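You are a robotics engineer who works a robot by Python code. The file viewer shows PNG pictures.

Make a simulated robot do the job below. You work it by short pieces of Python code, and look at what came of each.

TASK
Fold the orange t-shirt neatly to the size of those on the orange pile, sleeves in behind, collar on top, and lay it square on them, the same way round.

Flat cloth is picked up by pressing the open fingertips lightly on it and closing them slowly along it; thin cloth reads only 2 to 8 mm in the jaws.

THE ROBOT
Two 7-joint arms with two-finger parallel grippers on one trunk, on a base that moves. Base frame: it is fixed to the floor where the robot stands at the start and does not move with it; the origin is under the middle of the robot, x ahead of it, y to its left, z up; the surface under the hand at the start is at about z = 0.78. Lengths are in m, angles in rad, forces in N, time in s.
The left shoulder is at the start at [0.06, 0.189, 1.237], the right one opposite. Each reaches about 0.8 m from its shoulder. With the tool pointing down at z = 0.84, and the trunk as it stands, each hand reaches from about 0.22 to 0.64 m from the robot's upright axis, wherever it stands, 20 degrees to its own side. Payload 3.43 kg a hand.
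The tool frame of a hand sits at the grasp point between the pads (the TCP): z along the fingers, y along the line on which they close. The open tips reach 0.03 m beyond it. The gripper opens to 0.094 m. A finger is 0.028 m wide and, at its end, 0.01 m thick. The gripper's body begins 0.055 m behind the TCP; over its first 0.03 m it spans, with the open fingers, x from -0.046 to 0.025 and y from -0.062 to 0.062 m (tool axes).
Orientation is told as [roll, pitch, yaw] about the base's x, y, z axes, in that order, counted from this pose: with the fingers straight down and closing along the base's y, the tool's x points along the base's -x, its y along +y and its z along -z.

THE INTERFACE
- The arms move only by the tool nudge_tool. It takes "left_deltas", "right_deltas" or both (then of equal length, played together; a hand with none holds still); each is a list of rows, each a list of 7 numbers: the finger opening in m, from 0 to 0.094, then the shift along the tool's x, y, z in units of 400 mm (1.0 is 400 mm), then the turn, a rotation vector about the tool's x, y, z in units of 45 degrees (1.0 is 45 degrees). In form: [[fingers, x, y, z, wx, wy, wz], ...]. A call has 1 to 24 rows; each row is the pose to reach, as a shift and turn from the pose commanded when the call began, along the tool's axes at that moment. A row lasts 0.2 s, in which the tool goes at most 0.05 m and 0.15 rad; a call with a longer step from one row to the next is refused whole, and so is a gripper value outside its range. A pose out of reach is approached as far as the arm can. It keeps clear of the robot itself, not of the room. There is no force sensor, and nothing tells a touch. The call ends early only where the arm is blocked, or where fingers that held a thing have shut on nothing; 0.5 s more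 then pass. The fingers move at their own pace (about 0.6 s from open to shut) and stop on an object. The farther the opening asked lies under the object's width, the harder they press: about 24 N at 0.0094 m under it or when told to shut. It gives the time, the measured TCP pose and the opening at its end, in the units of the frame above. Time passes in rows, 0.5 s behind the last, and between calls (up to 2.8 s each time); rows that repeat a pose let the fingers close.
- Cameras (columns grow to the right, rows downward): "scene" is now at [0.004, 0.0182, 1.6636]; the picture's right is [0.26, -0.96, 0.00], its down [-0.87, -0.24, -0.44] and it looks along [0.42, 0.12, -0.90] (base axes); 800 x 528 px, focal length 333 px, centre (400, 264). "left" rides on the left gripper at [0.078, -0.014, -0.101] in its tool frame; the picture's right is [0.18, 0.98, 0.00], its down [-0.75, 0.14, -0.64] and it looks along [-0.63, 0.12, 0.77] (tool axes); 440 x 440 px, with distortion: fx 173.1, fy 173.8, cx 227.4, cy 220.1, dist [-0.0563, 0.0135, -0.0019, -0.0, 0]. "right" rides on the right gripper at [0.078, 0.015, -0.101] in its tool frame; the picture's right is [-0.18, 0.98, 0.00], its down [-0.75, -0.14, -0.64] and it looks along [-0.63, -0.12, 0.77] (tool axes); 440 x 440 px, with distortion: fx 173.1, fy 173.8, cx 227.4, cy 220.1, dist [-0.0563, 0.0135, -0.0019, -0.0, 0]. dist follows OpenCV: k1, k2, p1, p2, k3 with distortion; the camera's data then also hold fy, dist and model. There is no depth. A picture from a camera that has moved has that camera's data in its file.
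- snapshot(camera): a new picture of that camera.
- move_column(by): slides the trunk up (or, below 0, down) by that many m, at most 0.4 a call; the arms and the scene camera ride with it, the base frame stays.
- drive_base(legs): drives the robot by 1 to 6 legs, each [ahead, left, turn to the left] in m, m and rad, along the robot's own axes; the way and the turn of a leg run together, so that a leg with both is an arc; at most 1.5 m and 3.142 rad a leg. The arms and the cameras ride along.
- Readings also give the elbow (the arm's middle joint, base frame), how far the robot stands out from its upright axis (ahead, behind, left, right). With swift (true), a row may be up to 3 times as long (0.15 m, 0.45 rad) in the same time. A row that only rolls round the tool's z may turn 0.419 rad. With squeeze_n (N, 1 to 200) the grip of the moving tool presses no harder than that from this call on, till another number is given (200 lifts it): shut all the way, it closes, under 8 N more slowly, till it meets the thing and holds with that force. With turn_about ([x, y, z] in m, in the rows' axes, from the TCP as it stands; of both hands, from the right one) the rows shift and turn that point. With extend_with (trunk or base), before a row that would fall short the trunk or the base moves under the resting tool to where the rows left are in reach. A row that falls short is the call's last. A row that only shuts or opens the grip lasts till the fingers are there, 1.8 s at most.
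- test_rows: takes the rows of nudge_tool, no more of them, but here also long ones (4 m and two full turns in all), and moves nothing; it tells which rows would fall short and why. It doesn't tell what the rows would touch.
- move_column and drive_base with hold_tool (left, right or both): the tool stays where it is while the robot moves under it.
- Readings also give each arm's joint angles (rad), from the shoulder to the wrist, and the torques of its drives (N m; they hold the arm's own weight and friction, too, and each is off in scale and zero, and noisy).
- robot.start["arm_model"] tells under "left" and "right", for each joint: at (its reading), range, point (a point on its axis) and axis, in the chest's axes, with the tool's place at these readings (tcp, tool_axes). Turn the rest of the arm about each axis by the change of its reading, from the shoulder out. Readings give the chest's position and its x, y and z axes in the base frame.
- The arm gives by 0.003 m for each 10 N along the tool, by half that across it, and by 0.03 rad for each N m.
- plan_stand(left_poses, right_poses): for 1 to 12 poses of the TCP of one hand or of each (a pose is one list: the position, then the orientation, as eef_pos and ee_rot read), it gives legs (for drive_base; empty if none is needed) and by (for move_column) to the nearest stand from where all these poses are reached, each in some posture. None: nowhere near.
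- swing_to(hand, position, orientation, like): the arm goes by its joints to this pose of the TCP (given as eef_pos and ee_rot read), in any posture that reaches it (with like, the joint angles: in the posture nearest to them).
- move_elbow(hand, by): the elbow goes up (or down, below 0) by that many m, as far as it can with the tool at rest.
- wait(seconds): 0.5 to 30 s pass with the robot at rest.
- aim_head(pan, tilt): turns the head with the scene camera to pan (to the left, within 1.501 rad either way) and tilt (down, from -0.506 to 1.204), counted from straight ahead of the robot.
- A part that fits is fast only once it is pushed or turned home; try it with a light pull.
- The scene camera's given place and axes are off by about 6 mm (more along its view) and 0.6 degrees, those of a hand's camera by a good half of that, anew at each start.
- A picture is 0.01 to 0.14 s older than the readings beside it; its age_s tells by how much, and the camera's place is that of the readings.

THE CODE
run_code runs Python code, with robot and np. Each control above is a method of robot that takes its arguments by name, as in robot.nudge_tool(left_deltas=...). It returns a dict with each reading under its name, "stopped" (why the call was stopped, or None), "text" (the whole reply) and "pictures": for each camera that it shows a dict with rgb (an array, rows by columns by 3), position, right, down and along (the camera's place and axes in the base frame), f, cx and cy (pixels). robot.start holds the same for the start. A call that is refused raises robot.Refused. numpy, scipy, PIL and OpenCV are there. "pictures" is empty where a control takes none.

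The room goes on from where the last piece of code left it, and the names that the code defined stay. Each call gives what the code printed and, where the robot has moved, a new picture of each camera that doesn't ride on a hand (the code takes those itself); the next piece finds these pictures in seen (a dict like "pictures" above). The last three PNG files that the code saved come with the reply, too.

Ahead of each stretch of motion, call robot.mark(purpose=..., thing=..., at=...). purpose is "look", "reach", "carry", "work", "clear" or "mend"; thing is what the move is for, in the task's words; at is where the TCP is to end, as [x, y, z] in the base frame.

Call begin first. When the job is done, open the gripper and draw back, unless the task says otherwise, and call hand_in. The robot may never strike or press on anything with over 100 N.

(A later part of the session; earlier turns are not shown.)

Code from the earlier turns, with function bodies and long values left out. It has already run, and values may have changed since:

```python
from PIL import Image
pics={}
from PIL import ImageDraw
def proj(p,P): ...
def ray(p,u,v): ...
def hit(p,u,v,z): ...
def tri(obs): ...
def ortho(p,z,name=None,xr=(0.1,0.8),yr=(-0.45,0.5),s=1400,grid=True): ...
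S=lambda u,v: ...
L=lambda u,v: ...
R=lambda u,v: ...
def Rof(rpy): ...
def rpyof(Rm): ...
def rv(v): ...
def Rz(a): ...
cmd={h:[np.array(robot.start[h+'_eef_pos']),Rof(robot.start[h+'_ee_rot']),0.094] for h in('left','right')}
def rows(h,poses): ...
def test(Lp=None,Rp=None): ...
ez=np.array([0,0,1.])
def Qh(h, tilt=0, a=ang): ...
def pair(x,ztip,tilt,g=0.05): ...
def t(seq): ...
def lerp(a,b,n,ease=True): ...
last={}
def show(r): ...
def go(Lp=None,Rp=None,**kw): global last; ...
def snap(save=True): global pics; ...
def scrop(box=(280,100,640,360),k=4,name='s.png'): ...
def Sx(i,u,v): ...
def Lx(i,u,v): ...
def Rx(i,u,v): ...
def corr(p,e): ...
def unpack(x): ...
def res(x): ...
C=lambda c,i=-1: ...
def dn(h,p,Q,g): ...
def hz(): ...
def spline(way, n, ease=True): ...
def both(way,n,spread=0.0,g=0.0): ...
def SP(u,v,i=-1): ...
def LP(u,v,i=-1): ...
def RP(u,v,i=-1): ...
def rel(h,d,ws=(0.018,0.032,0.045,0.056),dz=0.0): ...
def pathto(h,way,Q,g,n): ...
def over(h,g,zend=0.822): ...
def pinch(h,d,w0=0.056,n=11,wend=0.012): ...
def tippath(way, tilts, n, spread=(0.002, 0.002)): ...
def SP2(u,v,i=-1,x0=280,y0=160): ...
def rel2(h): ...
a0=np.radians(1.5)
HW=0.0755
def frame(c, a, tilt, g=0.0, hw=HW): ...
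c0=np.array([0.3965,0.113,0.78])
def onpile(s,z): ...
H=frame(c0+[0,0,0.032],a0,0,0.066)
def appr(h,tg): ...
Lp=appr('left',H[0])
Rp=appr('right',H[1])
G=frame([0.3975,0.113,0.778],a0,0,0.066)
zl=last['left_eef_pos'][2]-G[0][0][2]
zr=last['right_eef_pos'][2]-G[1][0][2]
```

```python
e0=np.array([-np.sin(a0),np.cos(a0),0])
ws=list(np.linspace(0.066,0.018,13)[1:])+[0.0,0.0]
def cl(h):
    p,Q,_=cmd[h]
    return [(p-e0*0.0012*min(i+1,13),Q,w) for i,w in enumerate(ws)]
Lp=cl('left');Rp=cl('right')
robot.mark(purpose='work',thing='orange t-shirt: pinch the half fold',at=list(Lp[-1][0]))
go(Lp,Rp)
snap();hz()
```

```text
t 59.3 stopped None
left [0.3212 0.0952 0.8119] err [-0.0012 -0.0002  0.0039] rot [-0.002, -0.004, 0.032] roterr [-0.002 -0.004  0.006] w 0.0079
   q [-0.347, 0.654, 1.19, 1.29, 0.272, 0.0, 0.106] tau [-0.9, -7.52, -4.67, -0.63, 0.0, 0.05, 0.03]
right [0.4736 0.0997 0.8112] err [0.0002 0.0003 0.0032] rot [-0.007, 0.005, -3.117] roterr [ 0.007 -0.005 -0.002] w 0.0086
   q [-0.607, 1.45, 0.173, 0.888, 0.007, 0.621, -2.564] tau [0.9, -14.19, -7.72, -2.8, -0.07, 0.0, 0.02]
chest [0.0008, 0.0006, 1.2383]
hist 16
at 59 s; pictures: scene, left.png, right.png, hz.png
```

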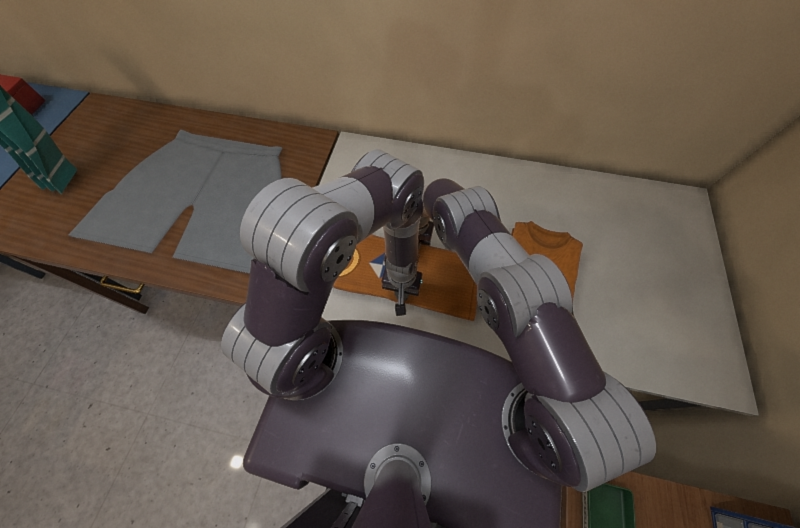

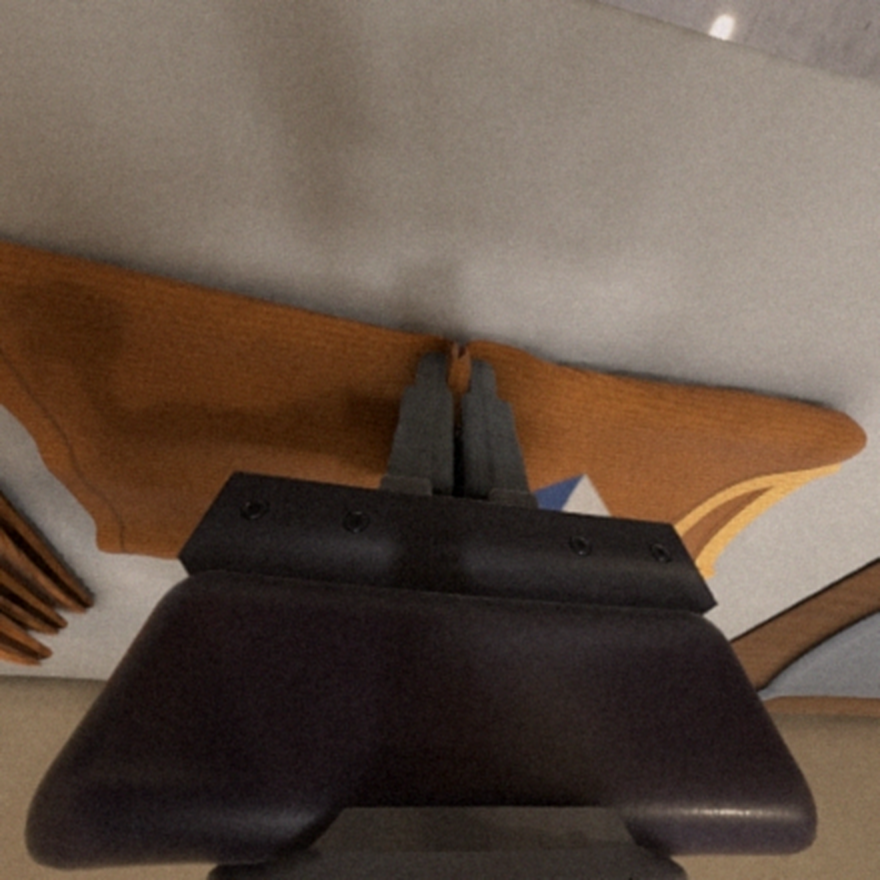

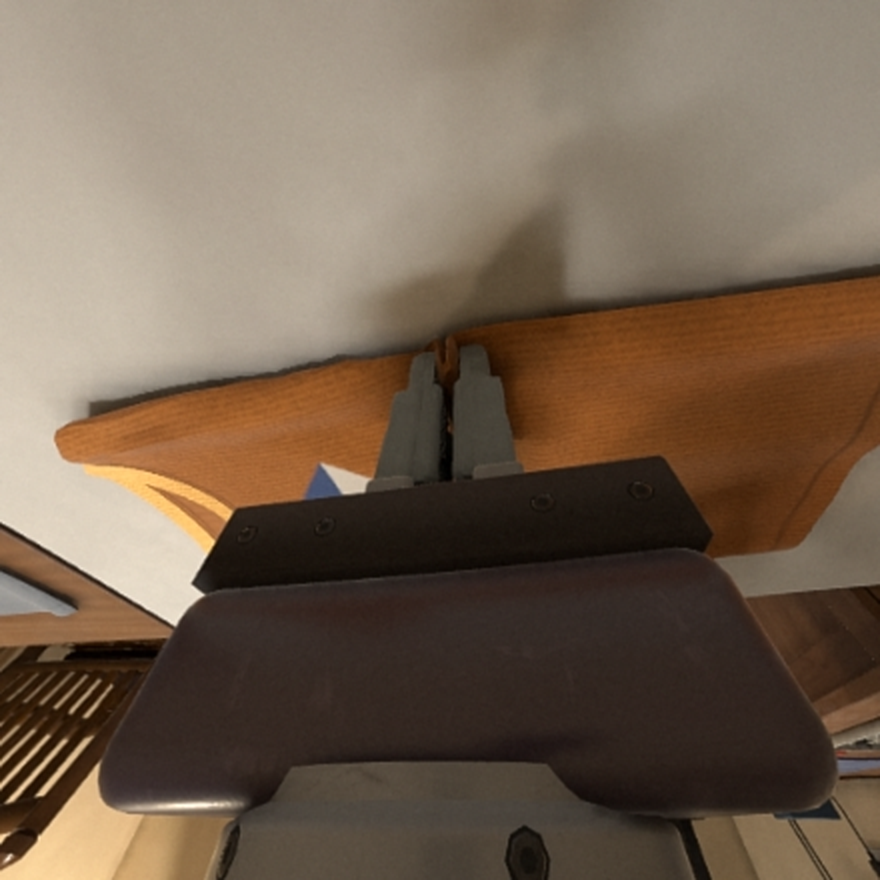

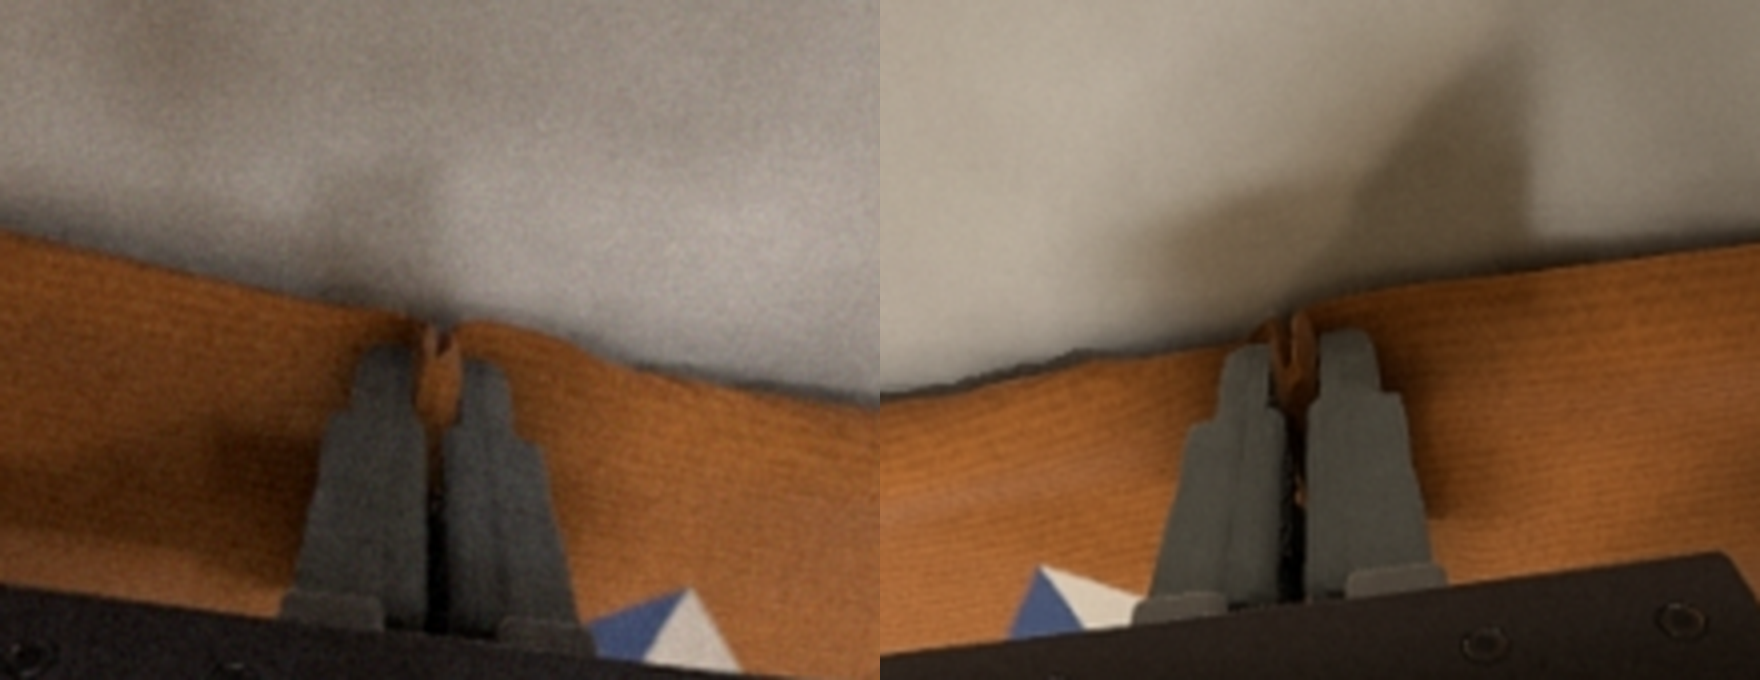

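```python
print('hem near',hit(C('scene'),474.5,320.5,0.783), 'kite far corner',hit(*RP(319,463),0.786),hit(*RP(290,431,14),0.786),'hemfar L',hit(*LP(100,551),0.785),hit(*LP(91,513,14),0.785))
cc=(cmd['left'][0]+cmd['right'][0])/2-0.03*ez; print(cc)
def fpath(way,n,hw=(HW,HW),g=0.0,ease=True):
    # way: list of (centre, angle, tilt)
    from scipy.interpolate import PchipInterpolator
    W=np.array([np.r_[c,a,tl] for c,a,tl in way])
    d=np.r_[0,np.cumsum(np.linalg.norm(np.diff(W[:,:3],axis=0),axis=1)+0.08*abs(np.diff(W[:,3])))]
    f=PchipInterpolator(d,W); u=np.arange(1,n+1)/n
    if ease: u=0.4*u+0.6*(3*u*u-2*u**3)
    F=[frame(w[:3],w[3],w[4],g,hw[0]+(hw[1]-hw[0])*min(1,3*k)) for w,k in zip(f(u*d[-1]),u)]
    return [x[0] for x in F],[x[1] for x in F]
top=np.array([cc[0]+0.01,cc[1]-0.005,1.05])
lift=fpath([(cc,a0,0),(cc+[0.002,0,0.14],a0,0),(top,a0,0)],20,(HW,HW+0.001))
test(*lift)
robot.mark(purpose='work',thing='orange t-shirt: lift by the middle to fold it in half',at=list(lift[0][-1][0]))
go(*lift)
snap();scrop(box=(280,140,600,380))
```

```text
hem near [ 0.29942839 -0.11369944  0.783     ] kite far corner [0.4391953  0.17882386 0.786     ] [0.43774177 0.22131069 0.786     ] hemfar L [ 0.49824576 -0.11923158  0.785     ] [ 0.49762975 -0.13395027  0.785     ]
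[0.39790836 0.09740535 0.778     ]
every row is in reach
t 64.0 stopped None
left [0.3309 0.0892 1.0814] err [-0.0005 -0.0012  0.0014] rot [-0.005, -0.002, 0.03] roterr [-0.005 -0.002  0.004] w 0.0077
   q [-0.354, 0.305, 0.14, 2.292, 0.007, 0.4, 0.377] tau [-0.56, -8.03, -5.92, -1.96, 0.01, 0.1, 0.05]
right [0.4839 0.0935 1.0802] err [-0.0005 -0.0009  0.0002] rot [-0.005, 0.002, -3.117] roterr [ 0.005 -0.002 -0.002] w 0.0083
   q [-0.588, 0.78, 0.216, 1.178, 0.003, 0.96, -2.58] tau [0.24, -16.64, -10.31, -4.52, 0.05, -0.2, 0.05]
chest [0.0025, 0.0007, 1.2422]
hist 17
at 64 s; pictures: scene, left.png, right.png, s.png
```

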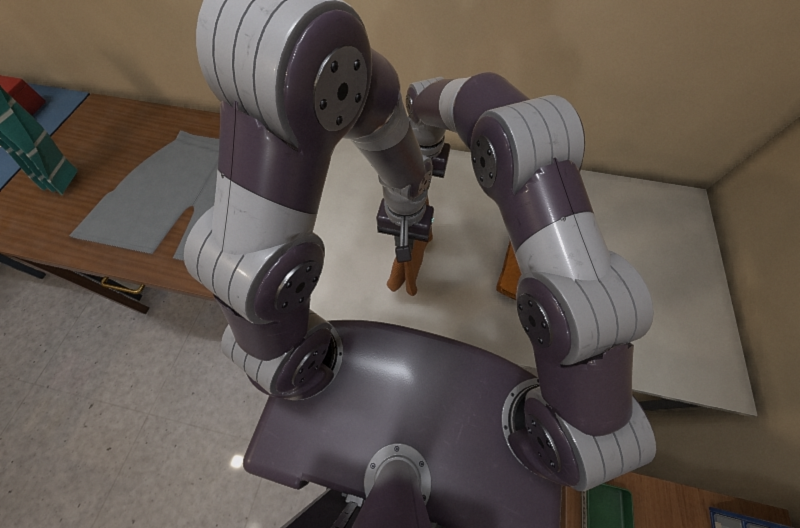

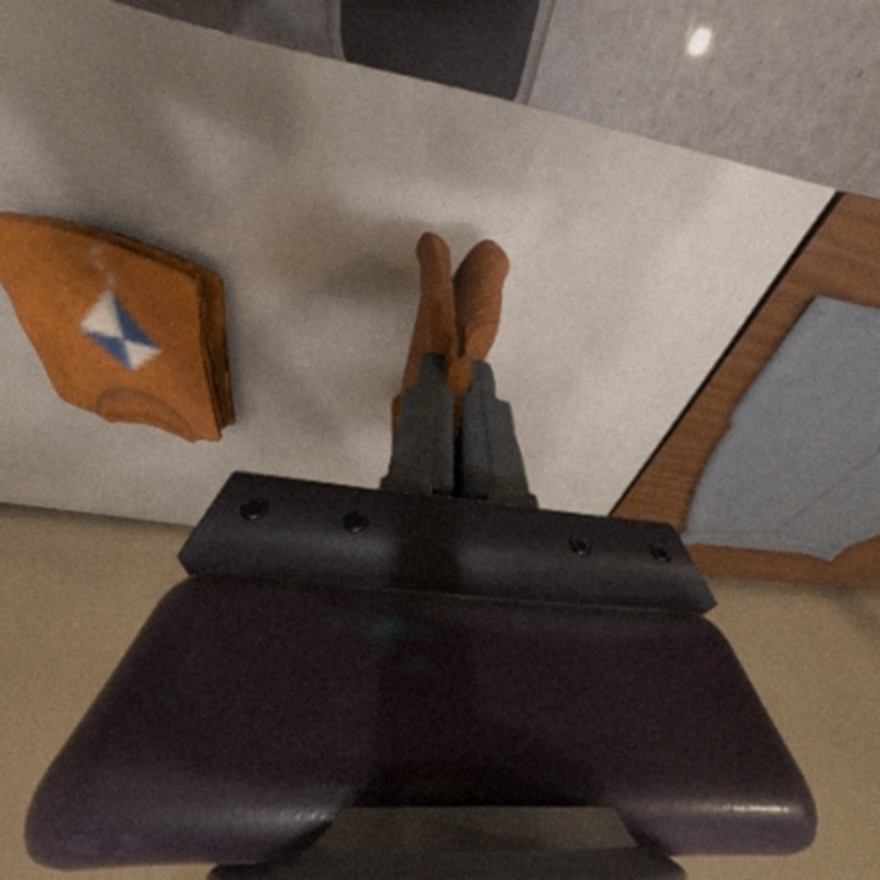

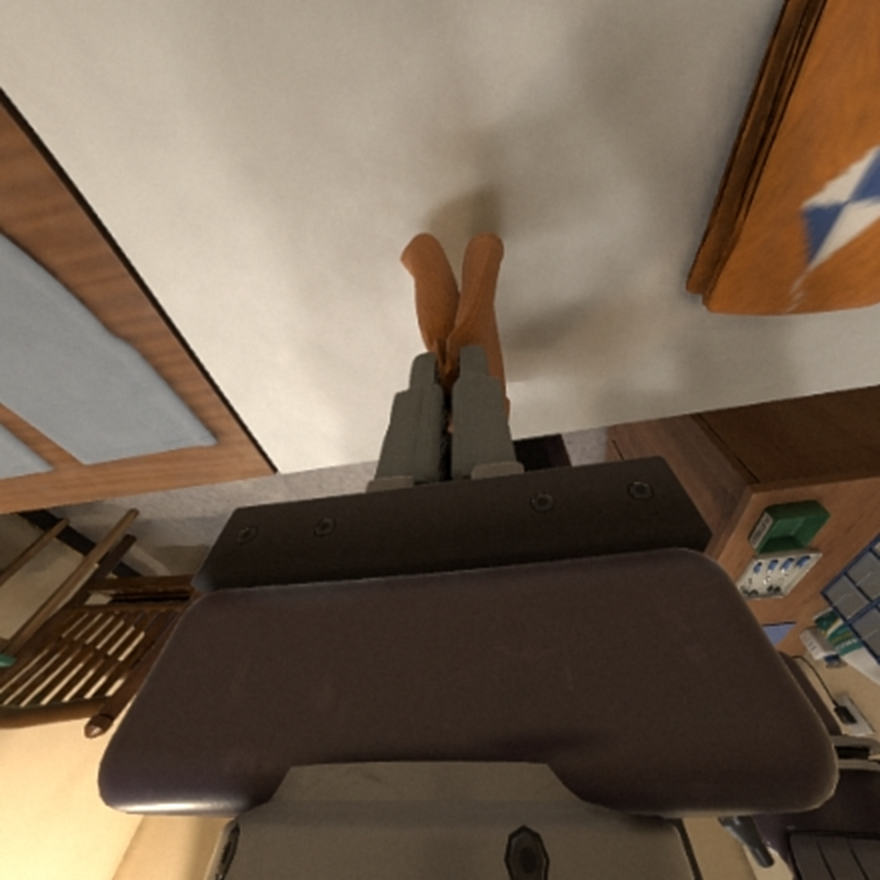

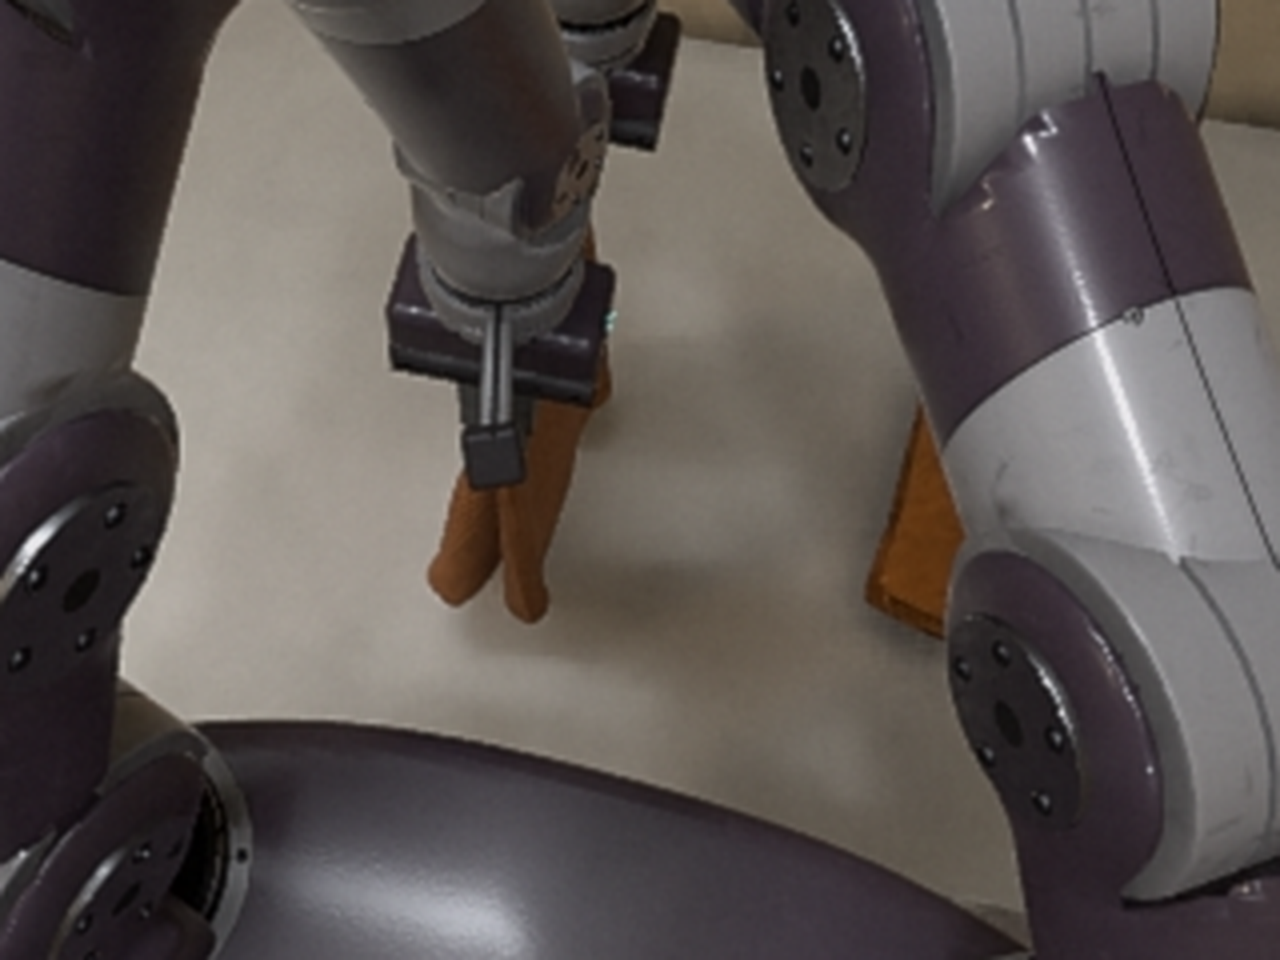

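```python
xr=(0.33,0.68); yr=(-0.42,-0.1); sc=2000
a1=np.radians(-95.8); pd=np.array([np.cos(np.radians(-5.8)),np.sin(np.radians(-5.8)),0]); pl=np.array([-pd[1],pd[0],0]); pn=np.array([0.381,-0.2495,0])
def drawrect(I,xr,yr,sc,col=(0,255,0)):
    d=ImageDraw.Draw(I); pts=[pn+pd*s+pl*w for s,w in((0,-.096),(0,.096),(.24,.096),(.24,-.096),(0,-.096))]
    d.line([((yr[1]-p[1])*sc,(xr[1]-p[0])*sc) for p in pts],fill=col); return I
ims=[drawrect(ortho(C(c,i),0.826,None,xr,yr,sc),xr,yr,sc) for c,i in(('scene',0),('right',10),('left',17))]
I=Image.new('RGB',(sum(i.width for i in ims),ims[0].height)); x=0
for i in ims: I.paste(i,(x,0)); x+=i.width
I.save('a.png')
HW2=HW+0.001
carry=fpath([(top,a0,0),([0.455,-0.02,1.072],np.radians(-42),6),([0.53,-0.16,1.078],np.radians(-80),22),(onpile(0.222,1.072),a1,32)],24,(HW2,HW2))
test(*carry)
```

```text
every row is in reach
at 65 s; pictures: scene, a.png
```

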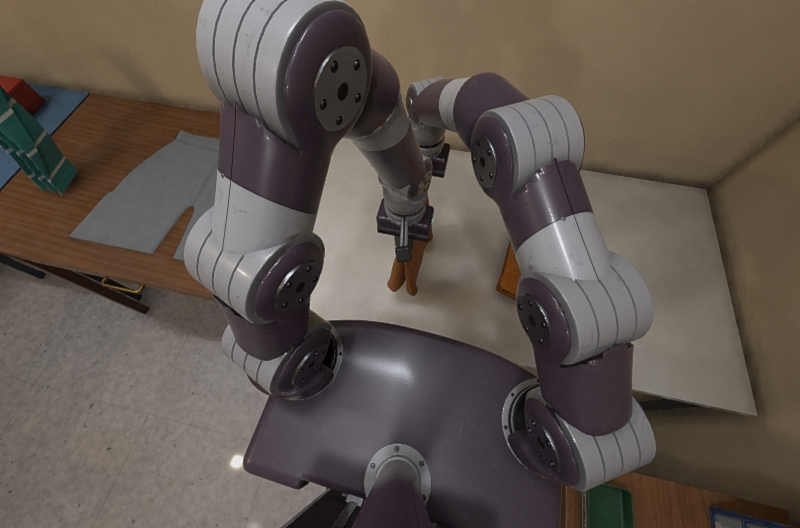

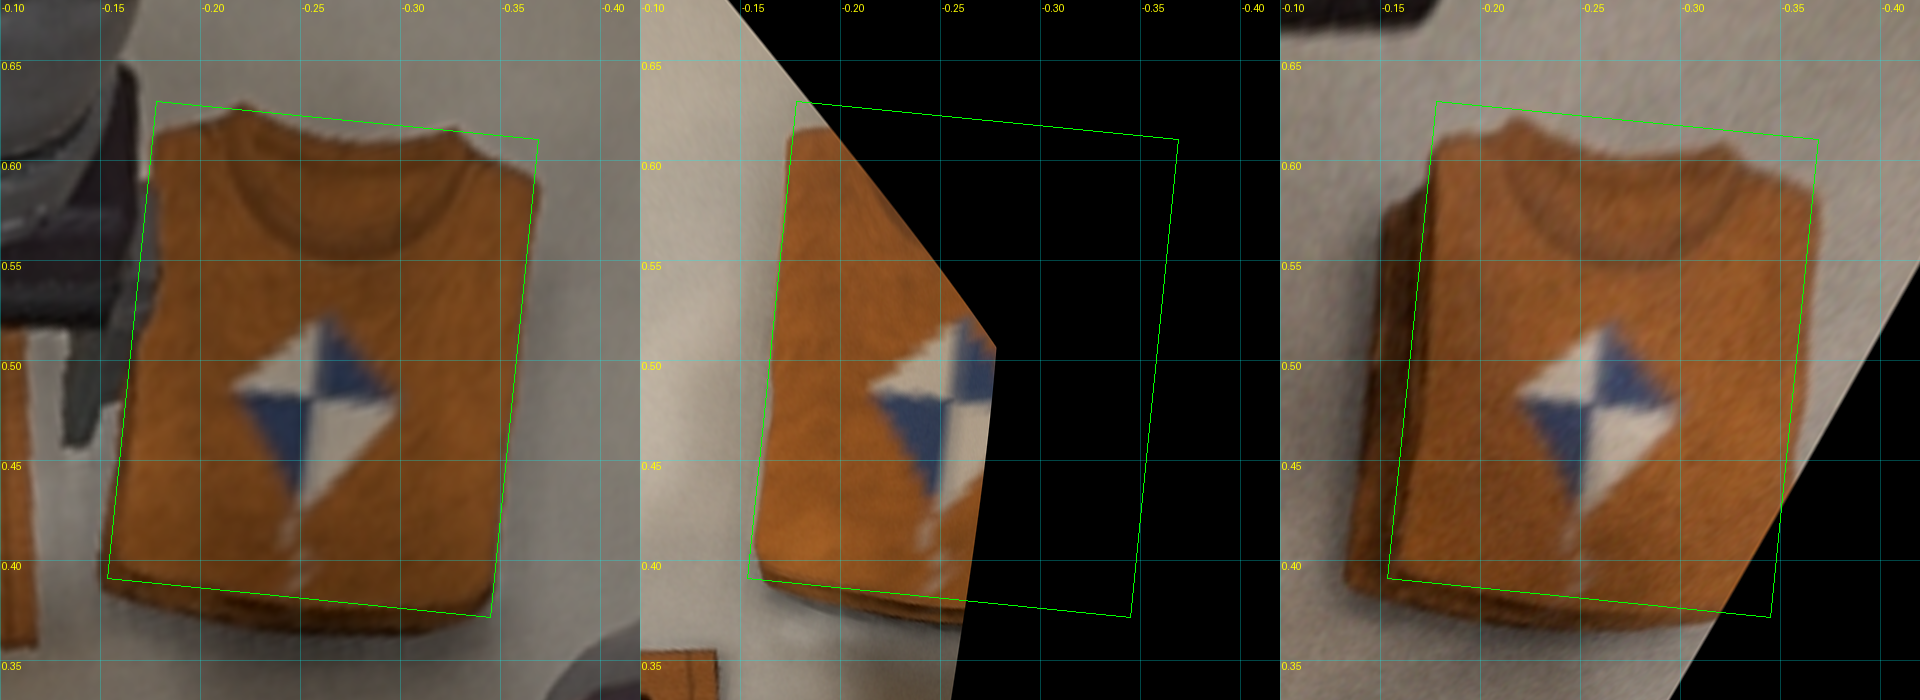

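```python
robot.mark(purpose='carry',thing='folded orange t-shirt to the orange pile',at=list(carry[0][-1][0]))
go(*carry)
snap();scrop(box=(420,100,700,340))
```

```text
t 70.0 stopped None
left [ 0.5922 -0.1977  1.0982] err [-0.0016 -0.0035  0.0008] rot [0.558, 0.003, -1.668] roterr [0.003 0.    0.004] w 0.0073
   q [-0.726, 1.182, -0.129, 0.935, -0.482, 0.745, -0.653] tau [1.25, -17.25, -10.61, -4.51, -0.51, -0.05, -0.01]
right [ 0.5776 -0.3494  1.0972] err [-0.0007 -0.003  -0.0002] rot [-0.557, 0.004, 1.471] roterr [-0.004  0.002  0.001] w 0.0077
   q [0.346, 0.51, 0.408, 1.485, 0.585, 0.229, -2.358] tau [1.07, -14.37, -9.9, -4.54, 0.13, -0.91, 0.04]
chest [0.0031, -0.0023, 1.2423]
hist 18
at 70 s; pictures: scene, left.png, right.png, s.png
```

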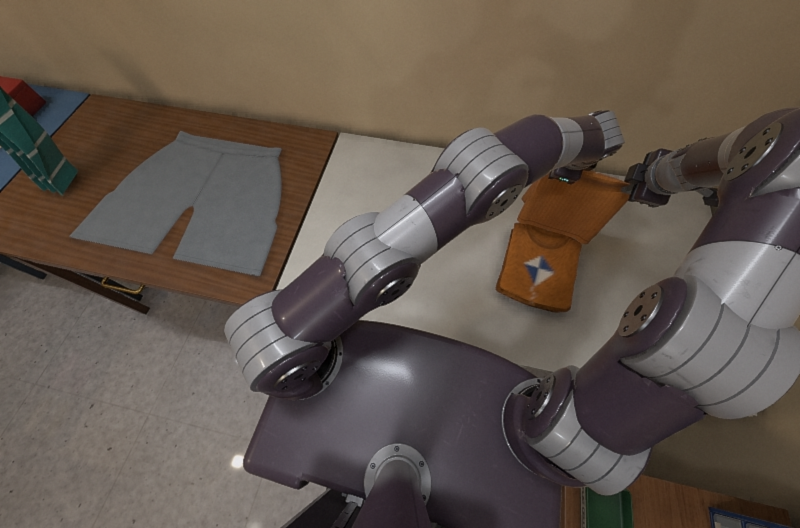

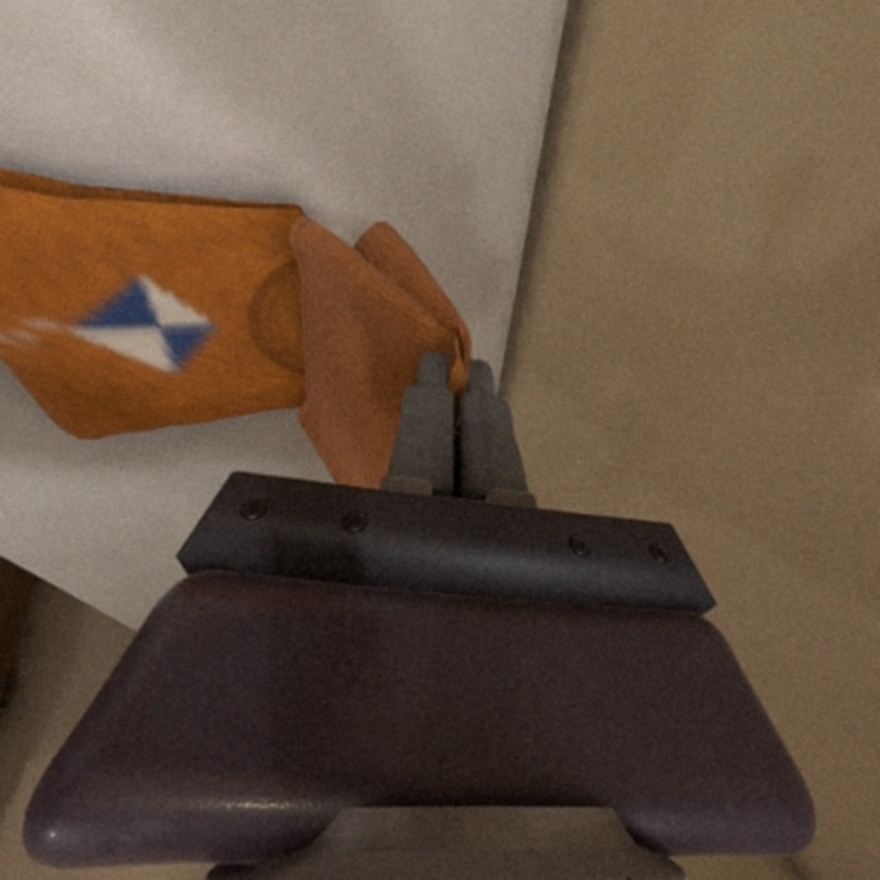

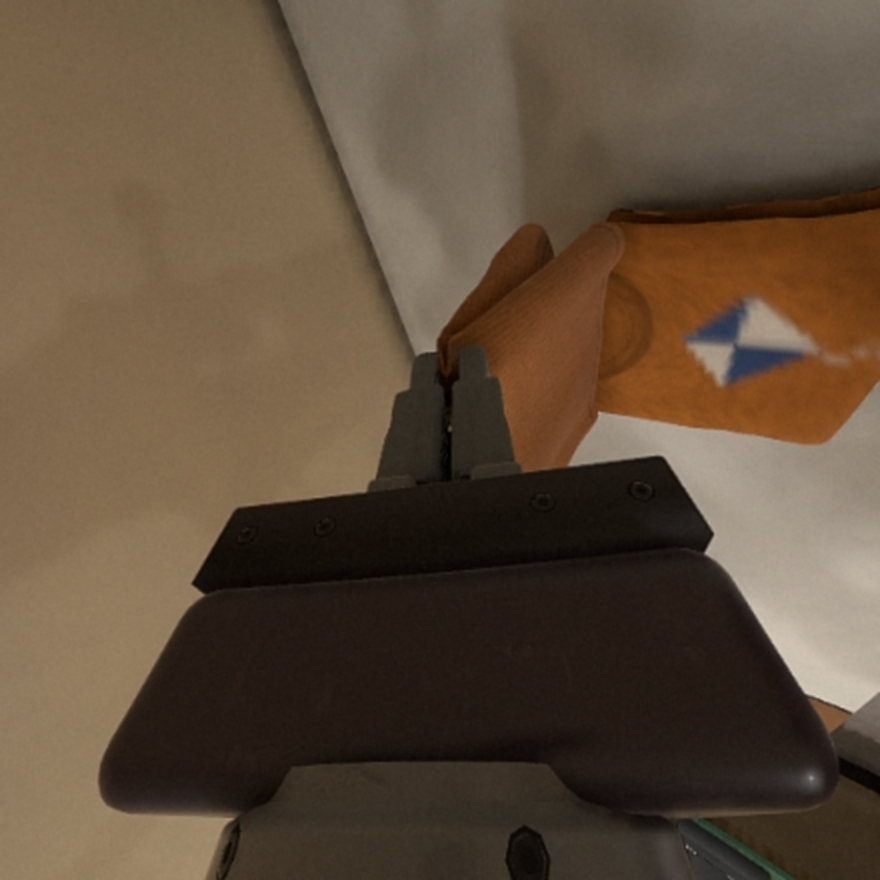

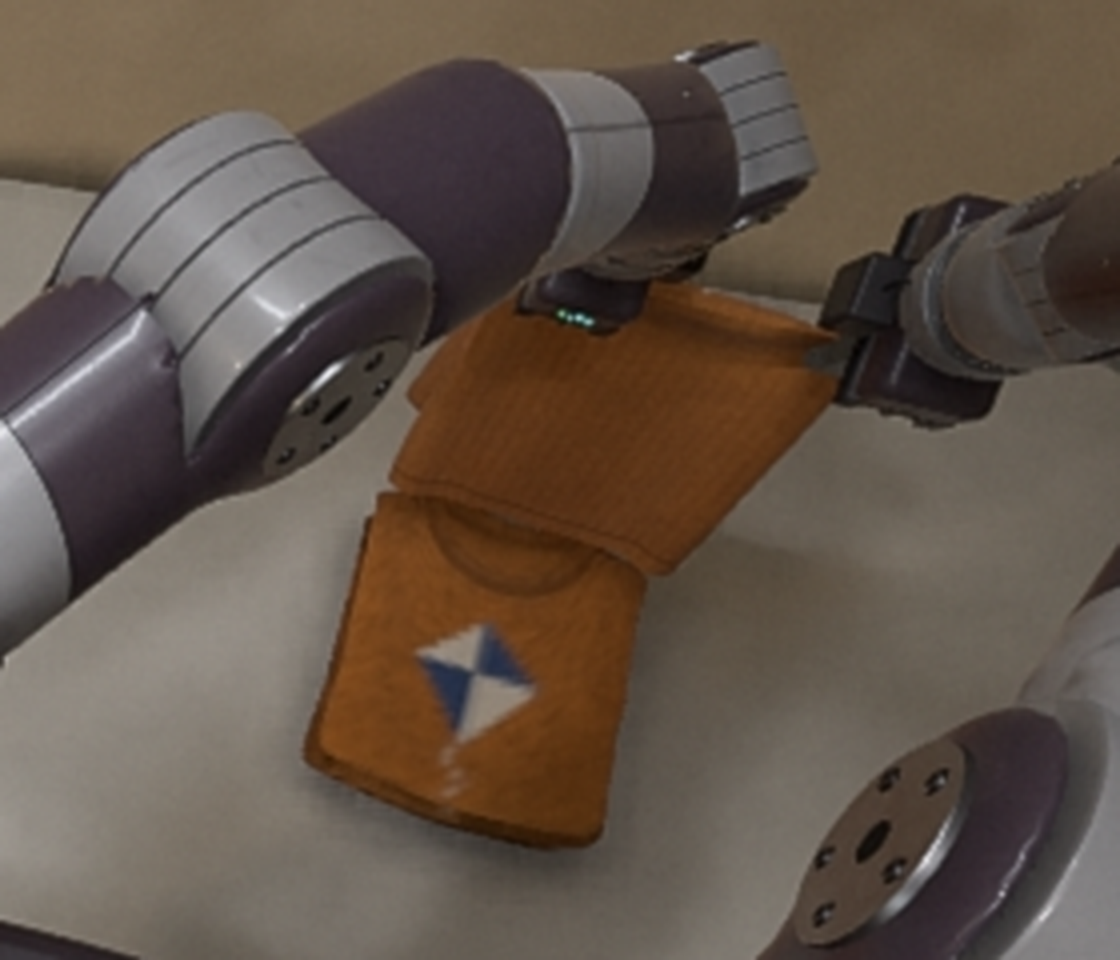

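```python
S3=lambda u,v:SP2(u,v,-1,420,100)
def pf(X): return np.round([(X-pn)@pd,(X-pn)@pl,X[2]],3)
for n,o in dict(hemL=[S3(390,485),LP(296,222),RP(598,415)],hemR=[S3(660,576),RP(618,226),LP(300,418)],shL=[S3(410,398),LP(383,222)]).items():
    X,r=tri(o); print(n,pf(X),r)
for z in(0.85,0.86,0.87): print(z,pf(hit(*RP(535,224),z)),pf(hit(*LP(383,222),z)))
for n,o in dict(kite=[S3(478,668),LP(161,326),RP(735,345)],kT=[S3(486,622),LP(216,328),RP(684,342)],kB=[S3(462,738),LP(76,326),RP(820,352)],kL=[S3(414,655),LP(143,275),RP(726,386)],kR=[S3(538,688),LP(179,371),RP(754,297)]).items():
    X,r=tri(o); print(n,pf(X),r)
```

```text
hemL [0.206 0.093 0.858] [array([0.5, 0.7]), array([-1.1, -1. ]), array([-1.4,  0.4])]
hemR [ 0.198 -0.093  0.859] [array([-0.6, -0.1]), array([ 1.9, -0.6]), array([1.4, 0.4])]
shL [0.269 0.1   0.881] [array([-0.1, -0. ]), array([-0. ,  0.3])]
0.85 [ 0.272 -0.097  0.85 ] [0.282 0.096 0.85 ]
0.86 [ 0.267 -0.099  0.86 ] [0.278 0.097 0.86 ]
0.87 [ 0.263 -0.101  0.87 ] [0.274 0.099 0.87 ]
kite [0.1   0.006 0.836] [array([-0.6, -0.7]), array([-0.6,  0.5]), array([ 0.6, -0.9])]
kT [0.137 0.005 0.839] [array([ 0.4, -1. ]), array([-1.2, -1.1]), array([ 1. , -1.1])]
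kB [0.046 0.007 0.833] [array([-1. , -0.8]), array([-2.9,  1.3]), array([-1.2, -1.6])]
kL [0.097 0.046 0.834] [array([ 0.2, -1. ]), array([-3.1, -1.1]), array([-0.2, -1.3])]
kR [ 0.1   -0.035  0.836] [array([-0.6, -0.9]), array([-1.9,  0.4]), array([-0.4, -1.5])]
at 70 s; pictures: none, as the robot has not moved
```

```python
pn=pn+pl*0.0025   # the trunk leans 3 mm to the right at this reach; the print lies a little left of the outline's middle
way=[(0.222,1.072,32),(0.255,1.062,37),(0.263,1.04,38),(0.225,1.017,36),(0.167,0.982,32),(0.105,0.928,25),(0.06,0.88,18),(0.036,0.856,14)]
W=[(onpile(s,z),a1,tl) for s,z,tl in way]
W[0]=((cmd['left'][0]+cmd['right'][0])/2+0.03*cmd['left'][1][:,2],a1,32)
lay=fpath(W,24,(HW2,HW2))
test(*lay)
l2=fpath(W+[(onpile(0.02,0.85),a1,12)],20,(HW2,HW2))
ex=[frame(onpile(-0.012,0.853),a1,5,0.066,HW2),frame(onpile(-0.015,0.90),a1,0,0.066,HW2)]
test(l2[0]+[e[0] for e in ex],l2[1]+[e[1] for e in ex])
```

```text
every row is in reach
every row is in reach
at 72 s; pictures: scene
```

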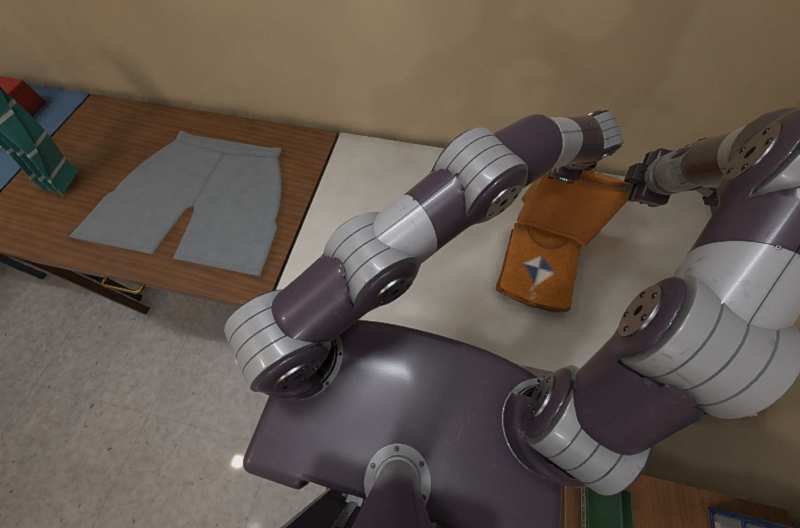

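```python
robot.mark(purpose='carry',thing='folded orange t-shirt: lay it on the orange pile',at=list(lay[0][-1][0]))
go(*fpath(W[:5],14,(HW2,HW2)))
snap();scrop(box=(420,100,700,340))
```

```text
t 76.0 stopped None
left [ 0.5381 -0.1867  1.0088] err [-0.0012 -0.0005  0.0014] rot [0.562, -0.003, -1.674] roterr [-0.003 -0.003 -0.002] w 0.0072
   q [-0.778, 1.119, -0.009, 1.25, -0.836, 0.463, -0.192] tau [0.57, -15.43, -10.19, -4.12, -0.25, 0.33, -0.05]
right [ 0.523  -0.3394  1.0081] err [-0.0009 -0.001   0.0007] rot [-0.564, 0.003, 1.469] roterr [-0.004 -0.005 -0.001] w 0.0077
   q [0.372, 0.145, 1.365, 0.969, 0.883, 0.182, -2.677] tau [1.4, -10.92, -10.58, -4.69, 0.2, -0.61, 0.0]
chest [0.0023, -0.002, 1.2417]
hist 19
at 76 s; pictures: scene, left.png, right.png, s.png
```

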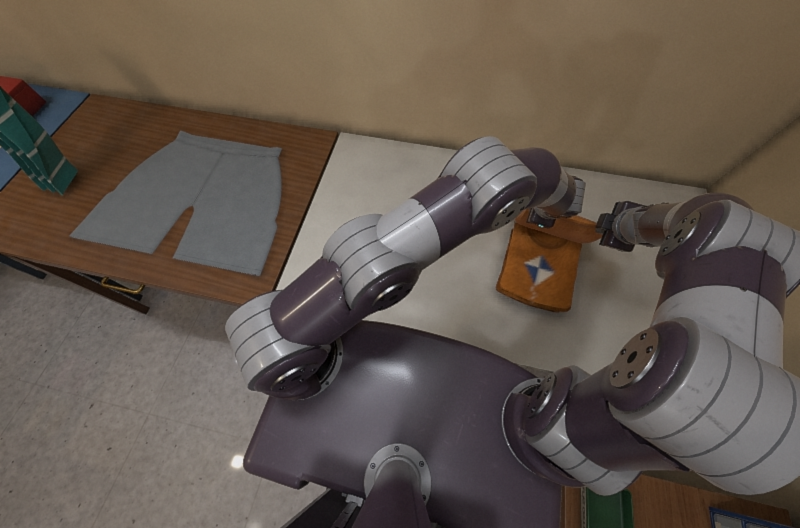

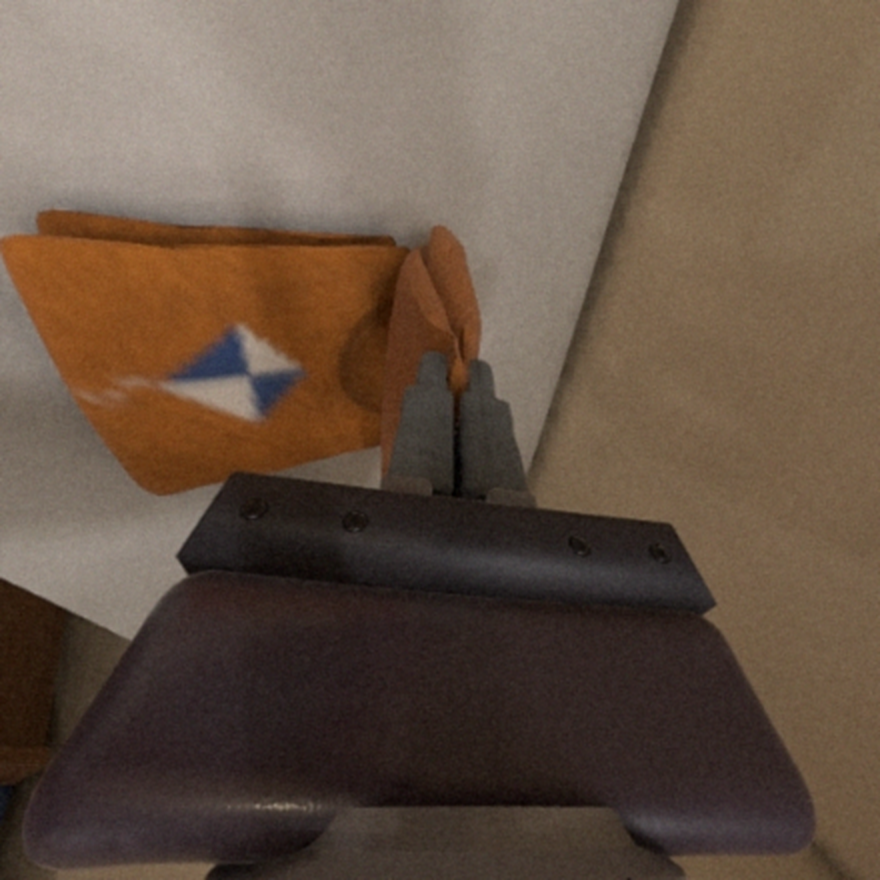

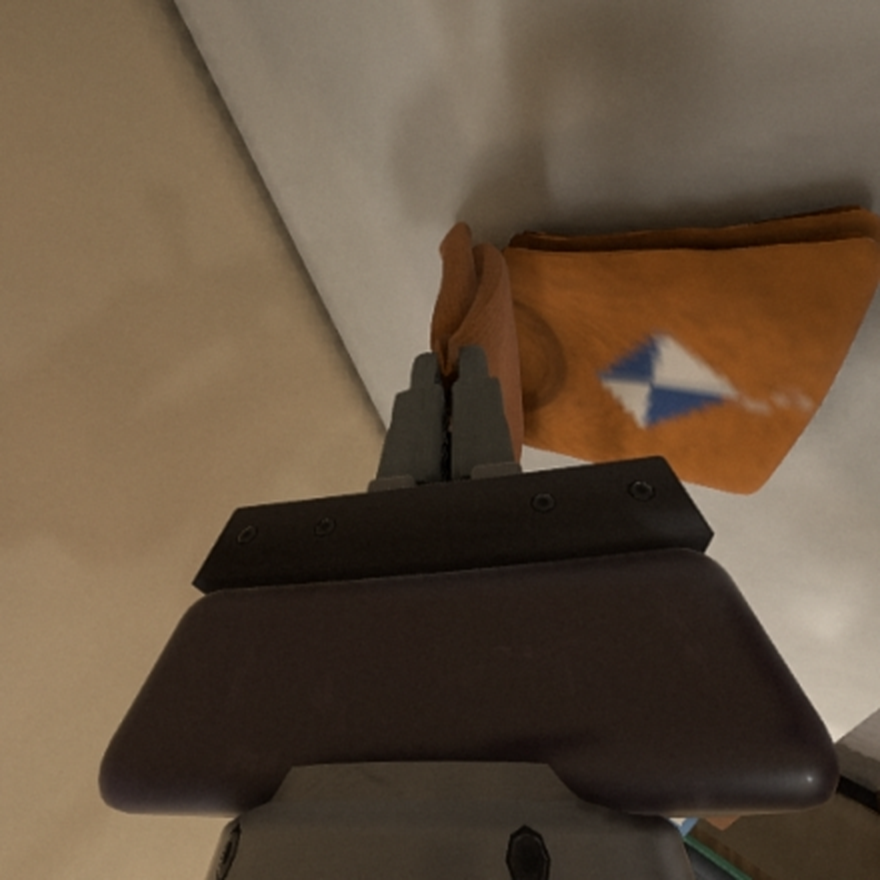

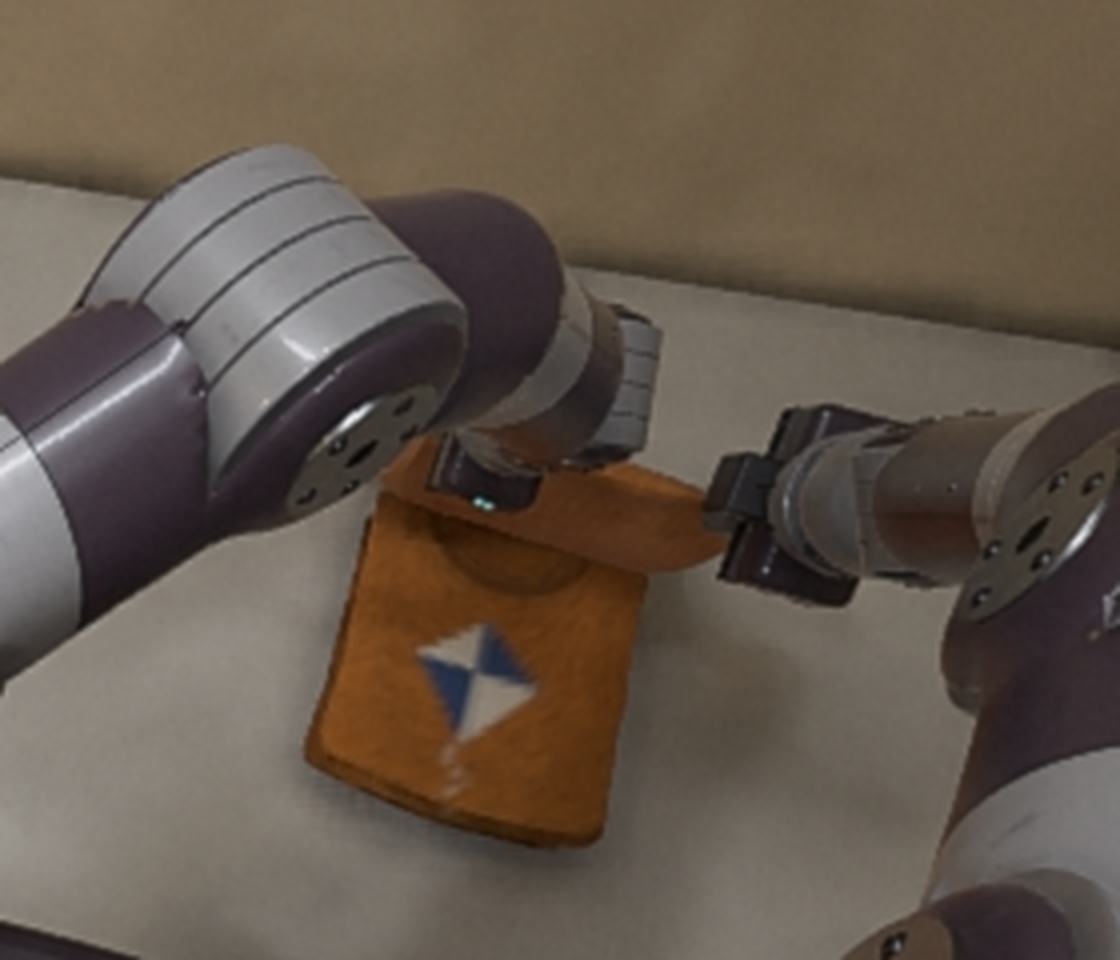

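```python
lay=fpath(W[4:],14,(HW2,HW2))
test(*lay)
go(*lay)
snap();scrop(box=(420,140,700,380))
```

```text
every row is in reach
t 79.5 stopped None
left [ 0.4165 -0.1744  0.8867] err [-0.0011 -0.0006  0.0016] rot [0.249, -0.002, -1.67] roterr [-0.002 -0.004  0.002] w 0.0073
   q [-0.864, 1.211, 0.077, 1.363, -0.522, 0.347, -0.325] tau [0.28, -14.68, -8.45, -2.44, -0.02, 0.24, -0.03]
right [ 0.4022 -0.3268  0.8864] err [ 0.0001 -0.0008  0.0013] rot [-0.243, -0.002, 1.468] roterr [ 0.002  0.001 -0.002] w 0.0077
   q [0.426, 0.328, 1.4, 1.096, 0.742, 0.115, -2.623] tau [0.7, -10.68, -7.38, -2.33, 0.05, -0.33, 0.0]
chest [0.0022, -0.0022, 1.2417]
hist 20
at 80 s; pictures: scene, left.png, right.png, s.png
```

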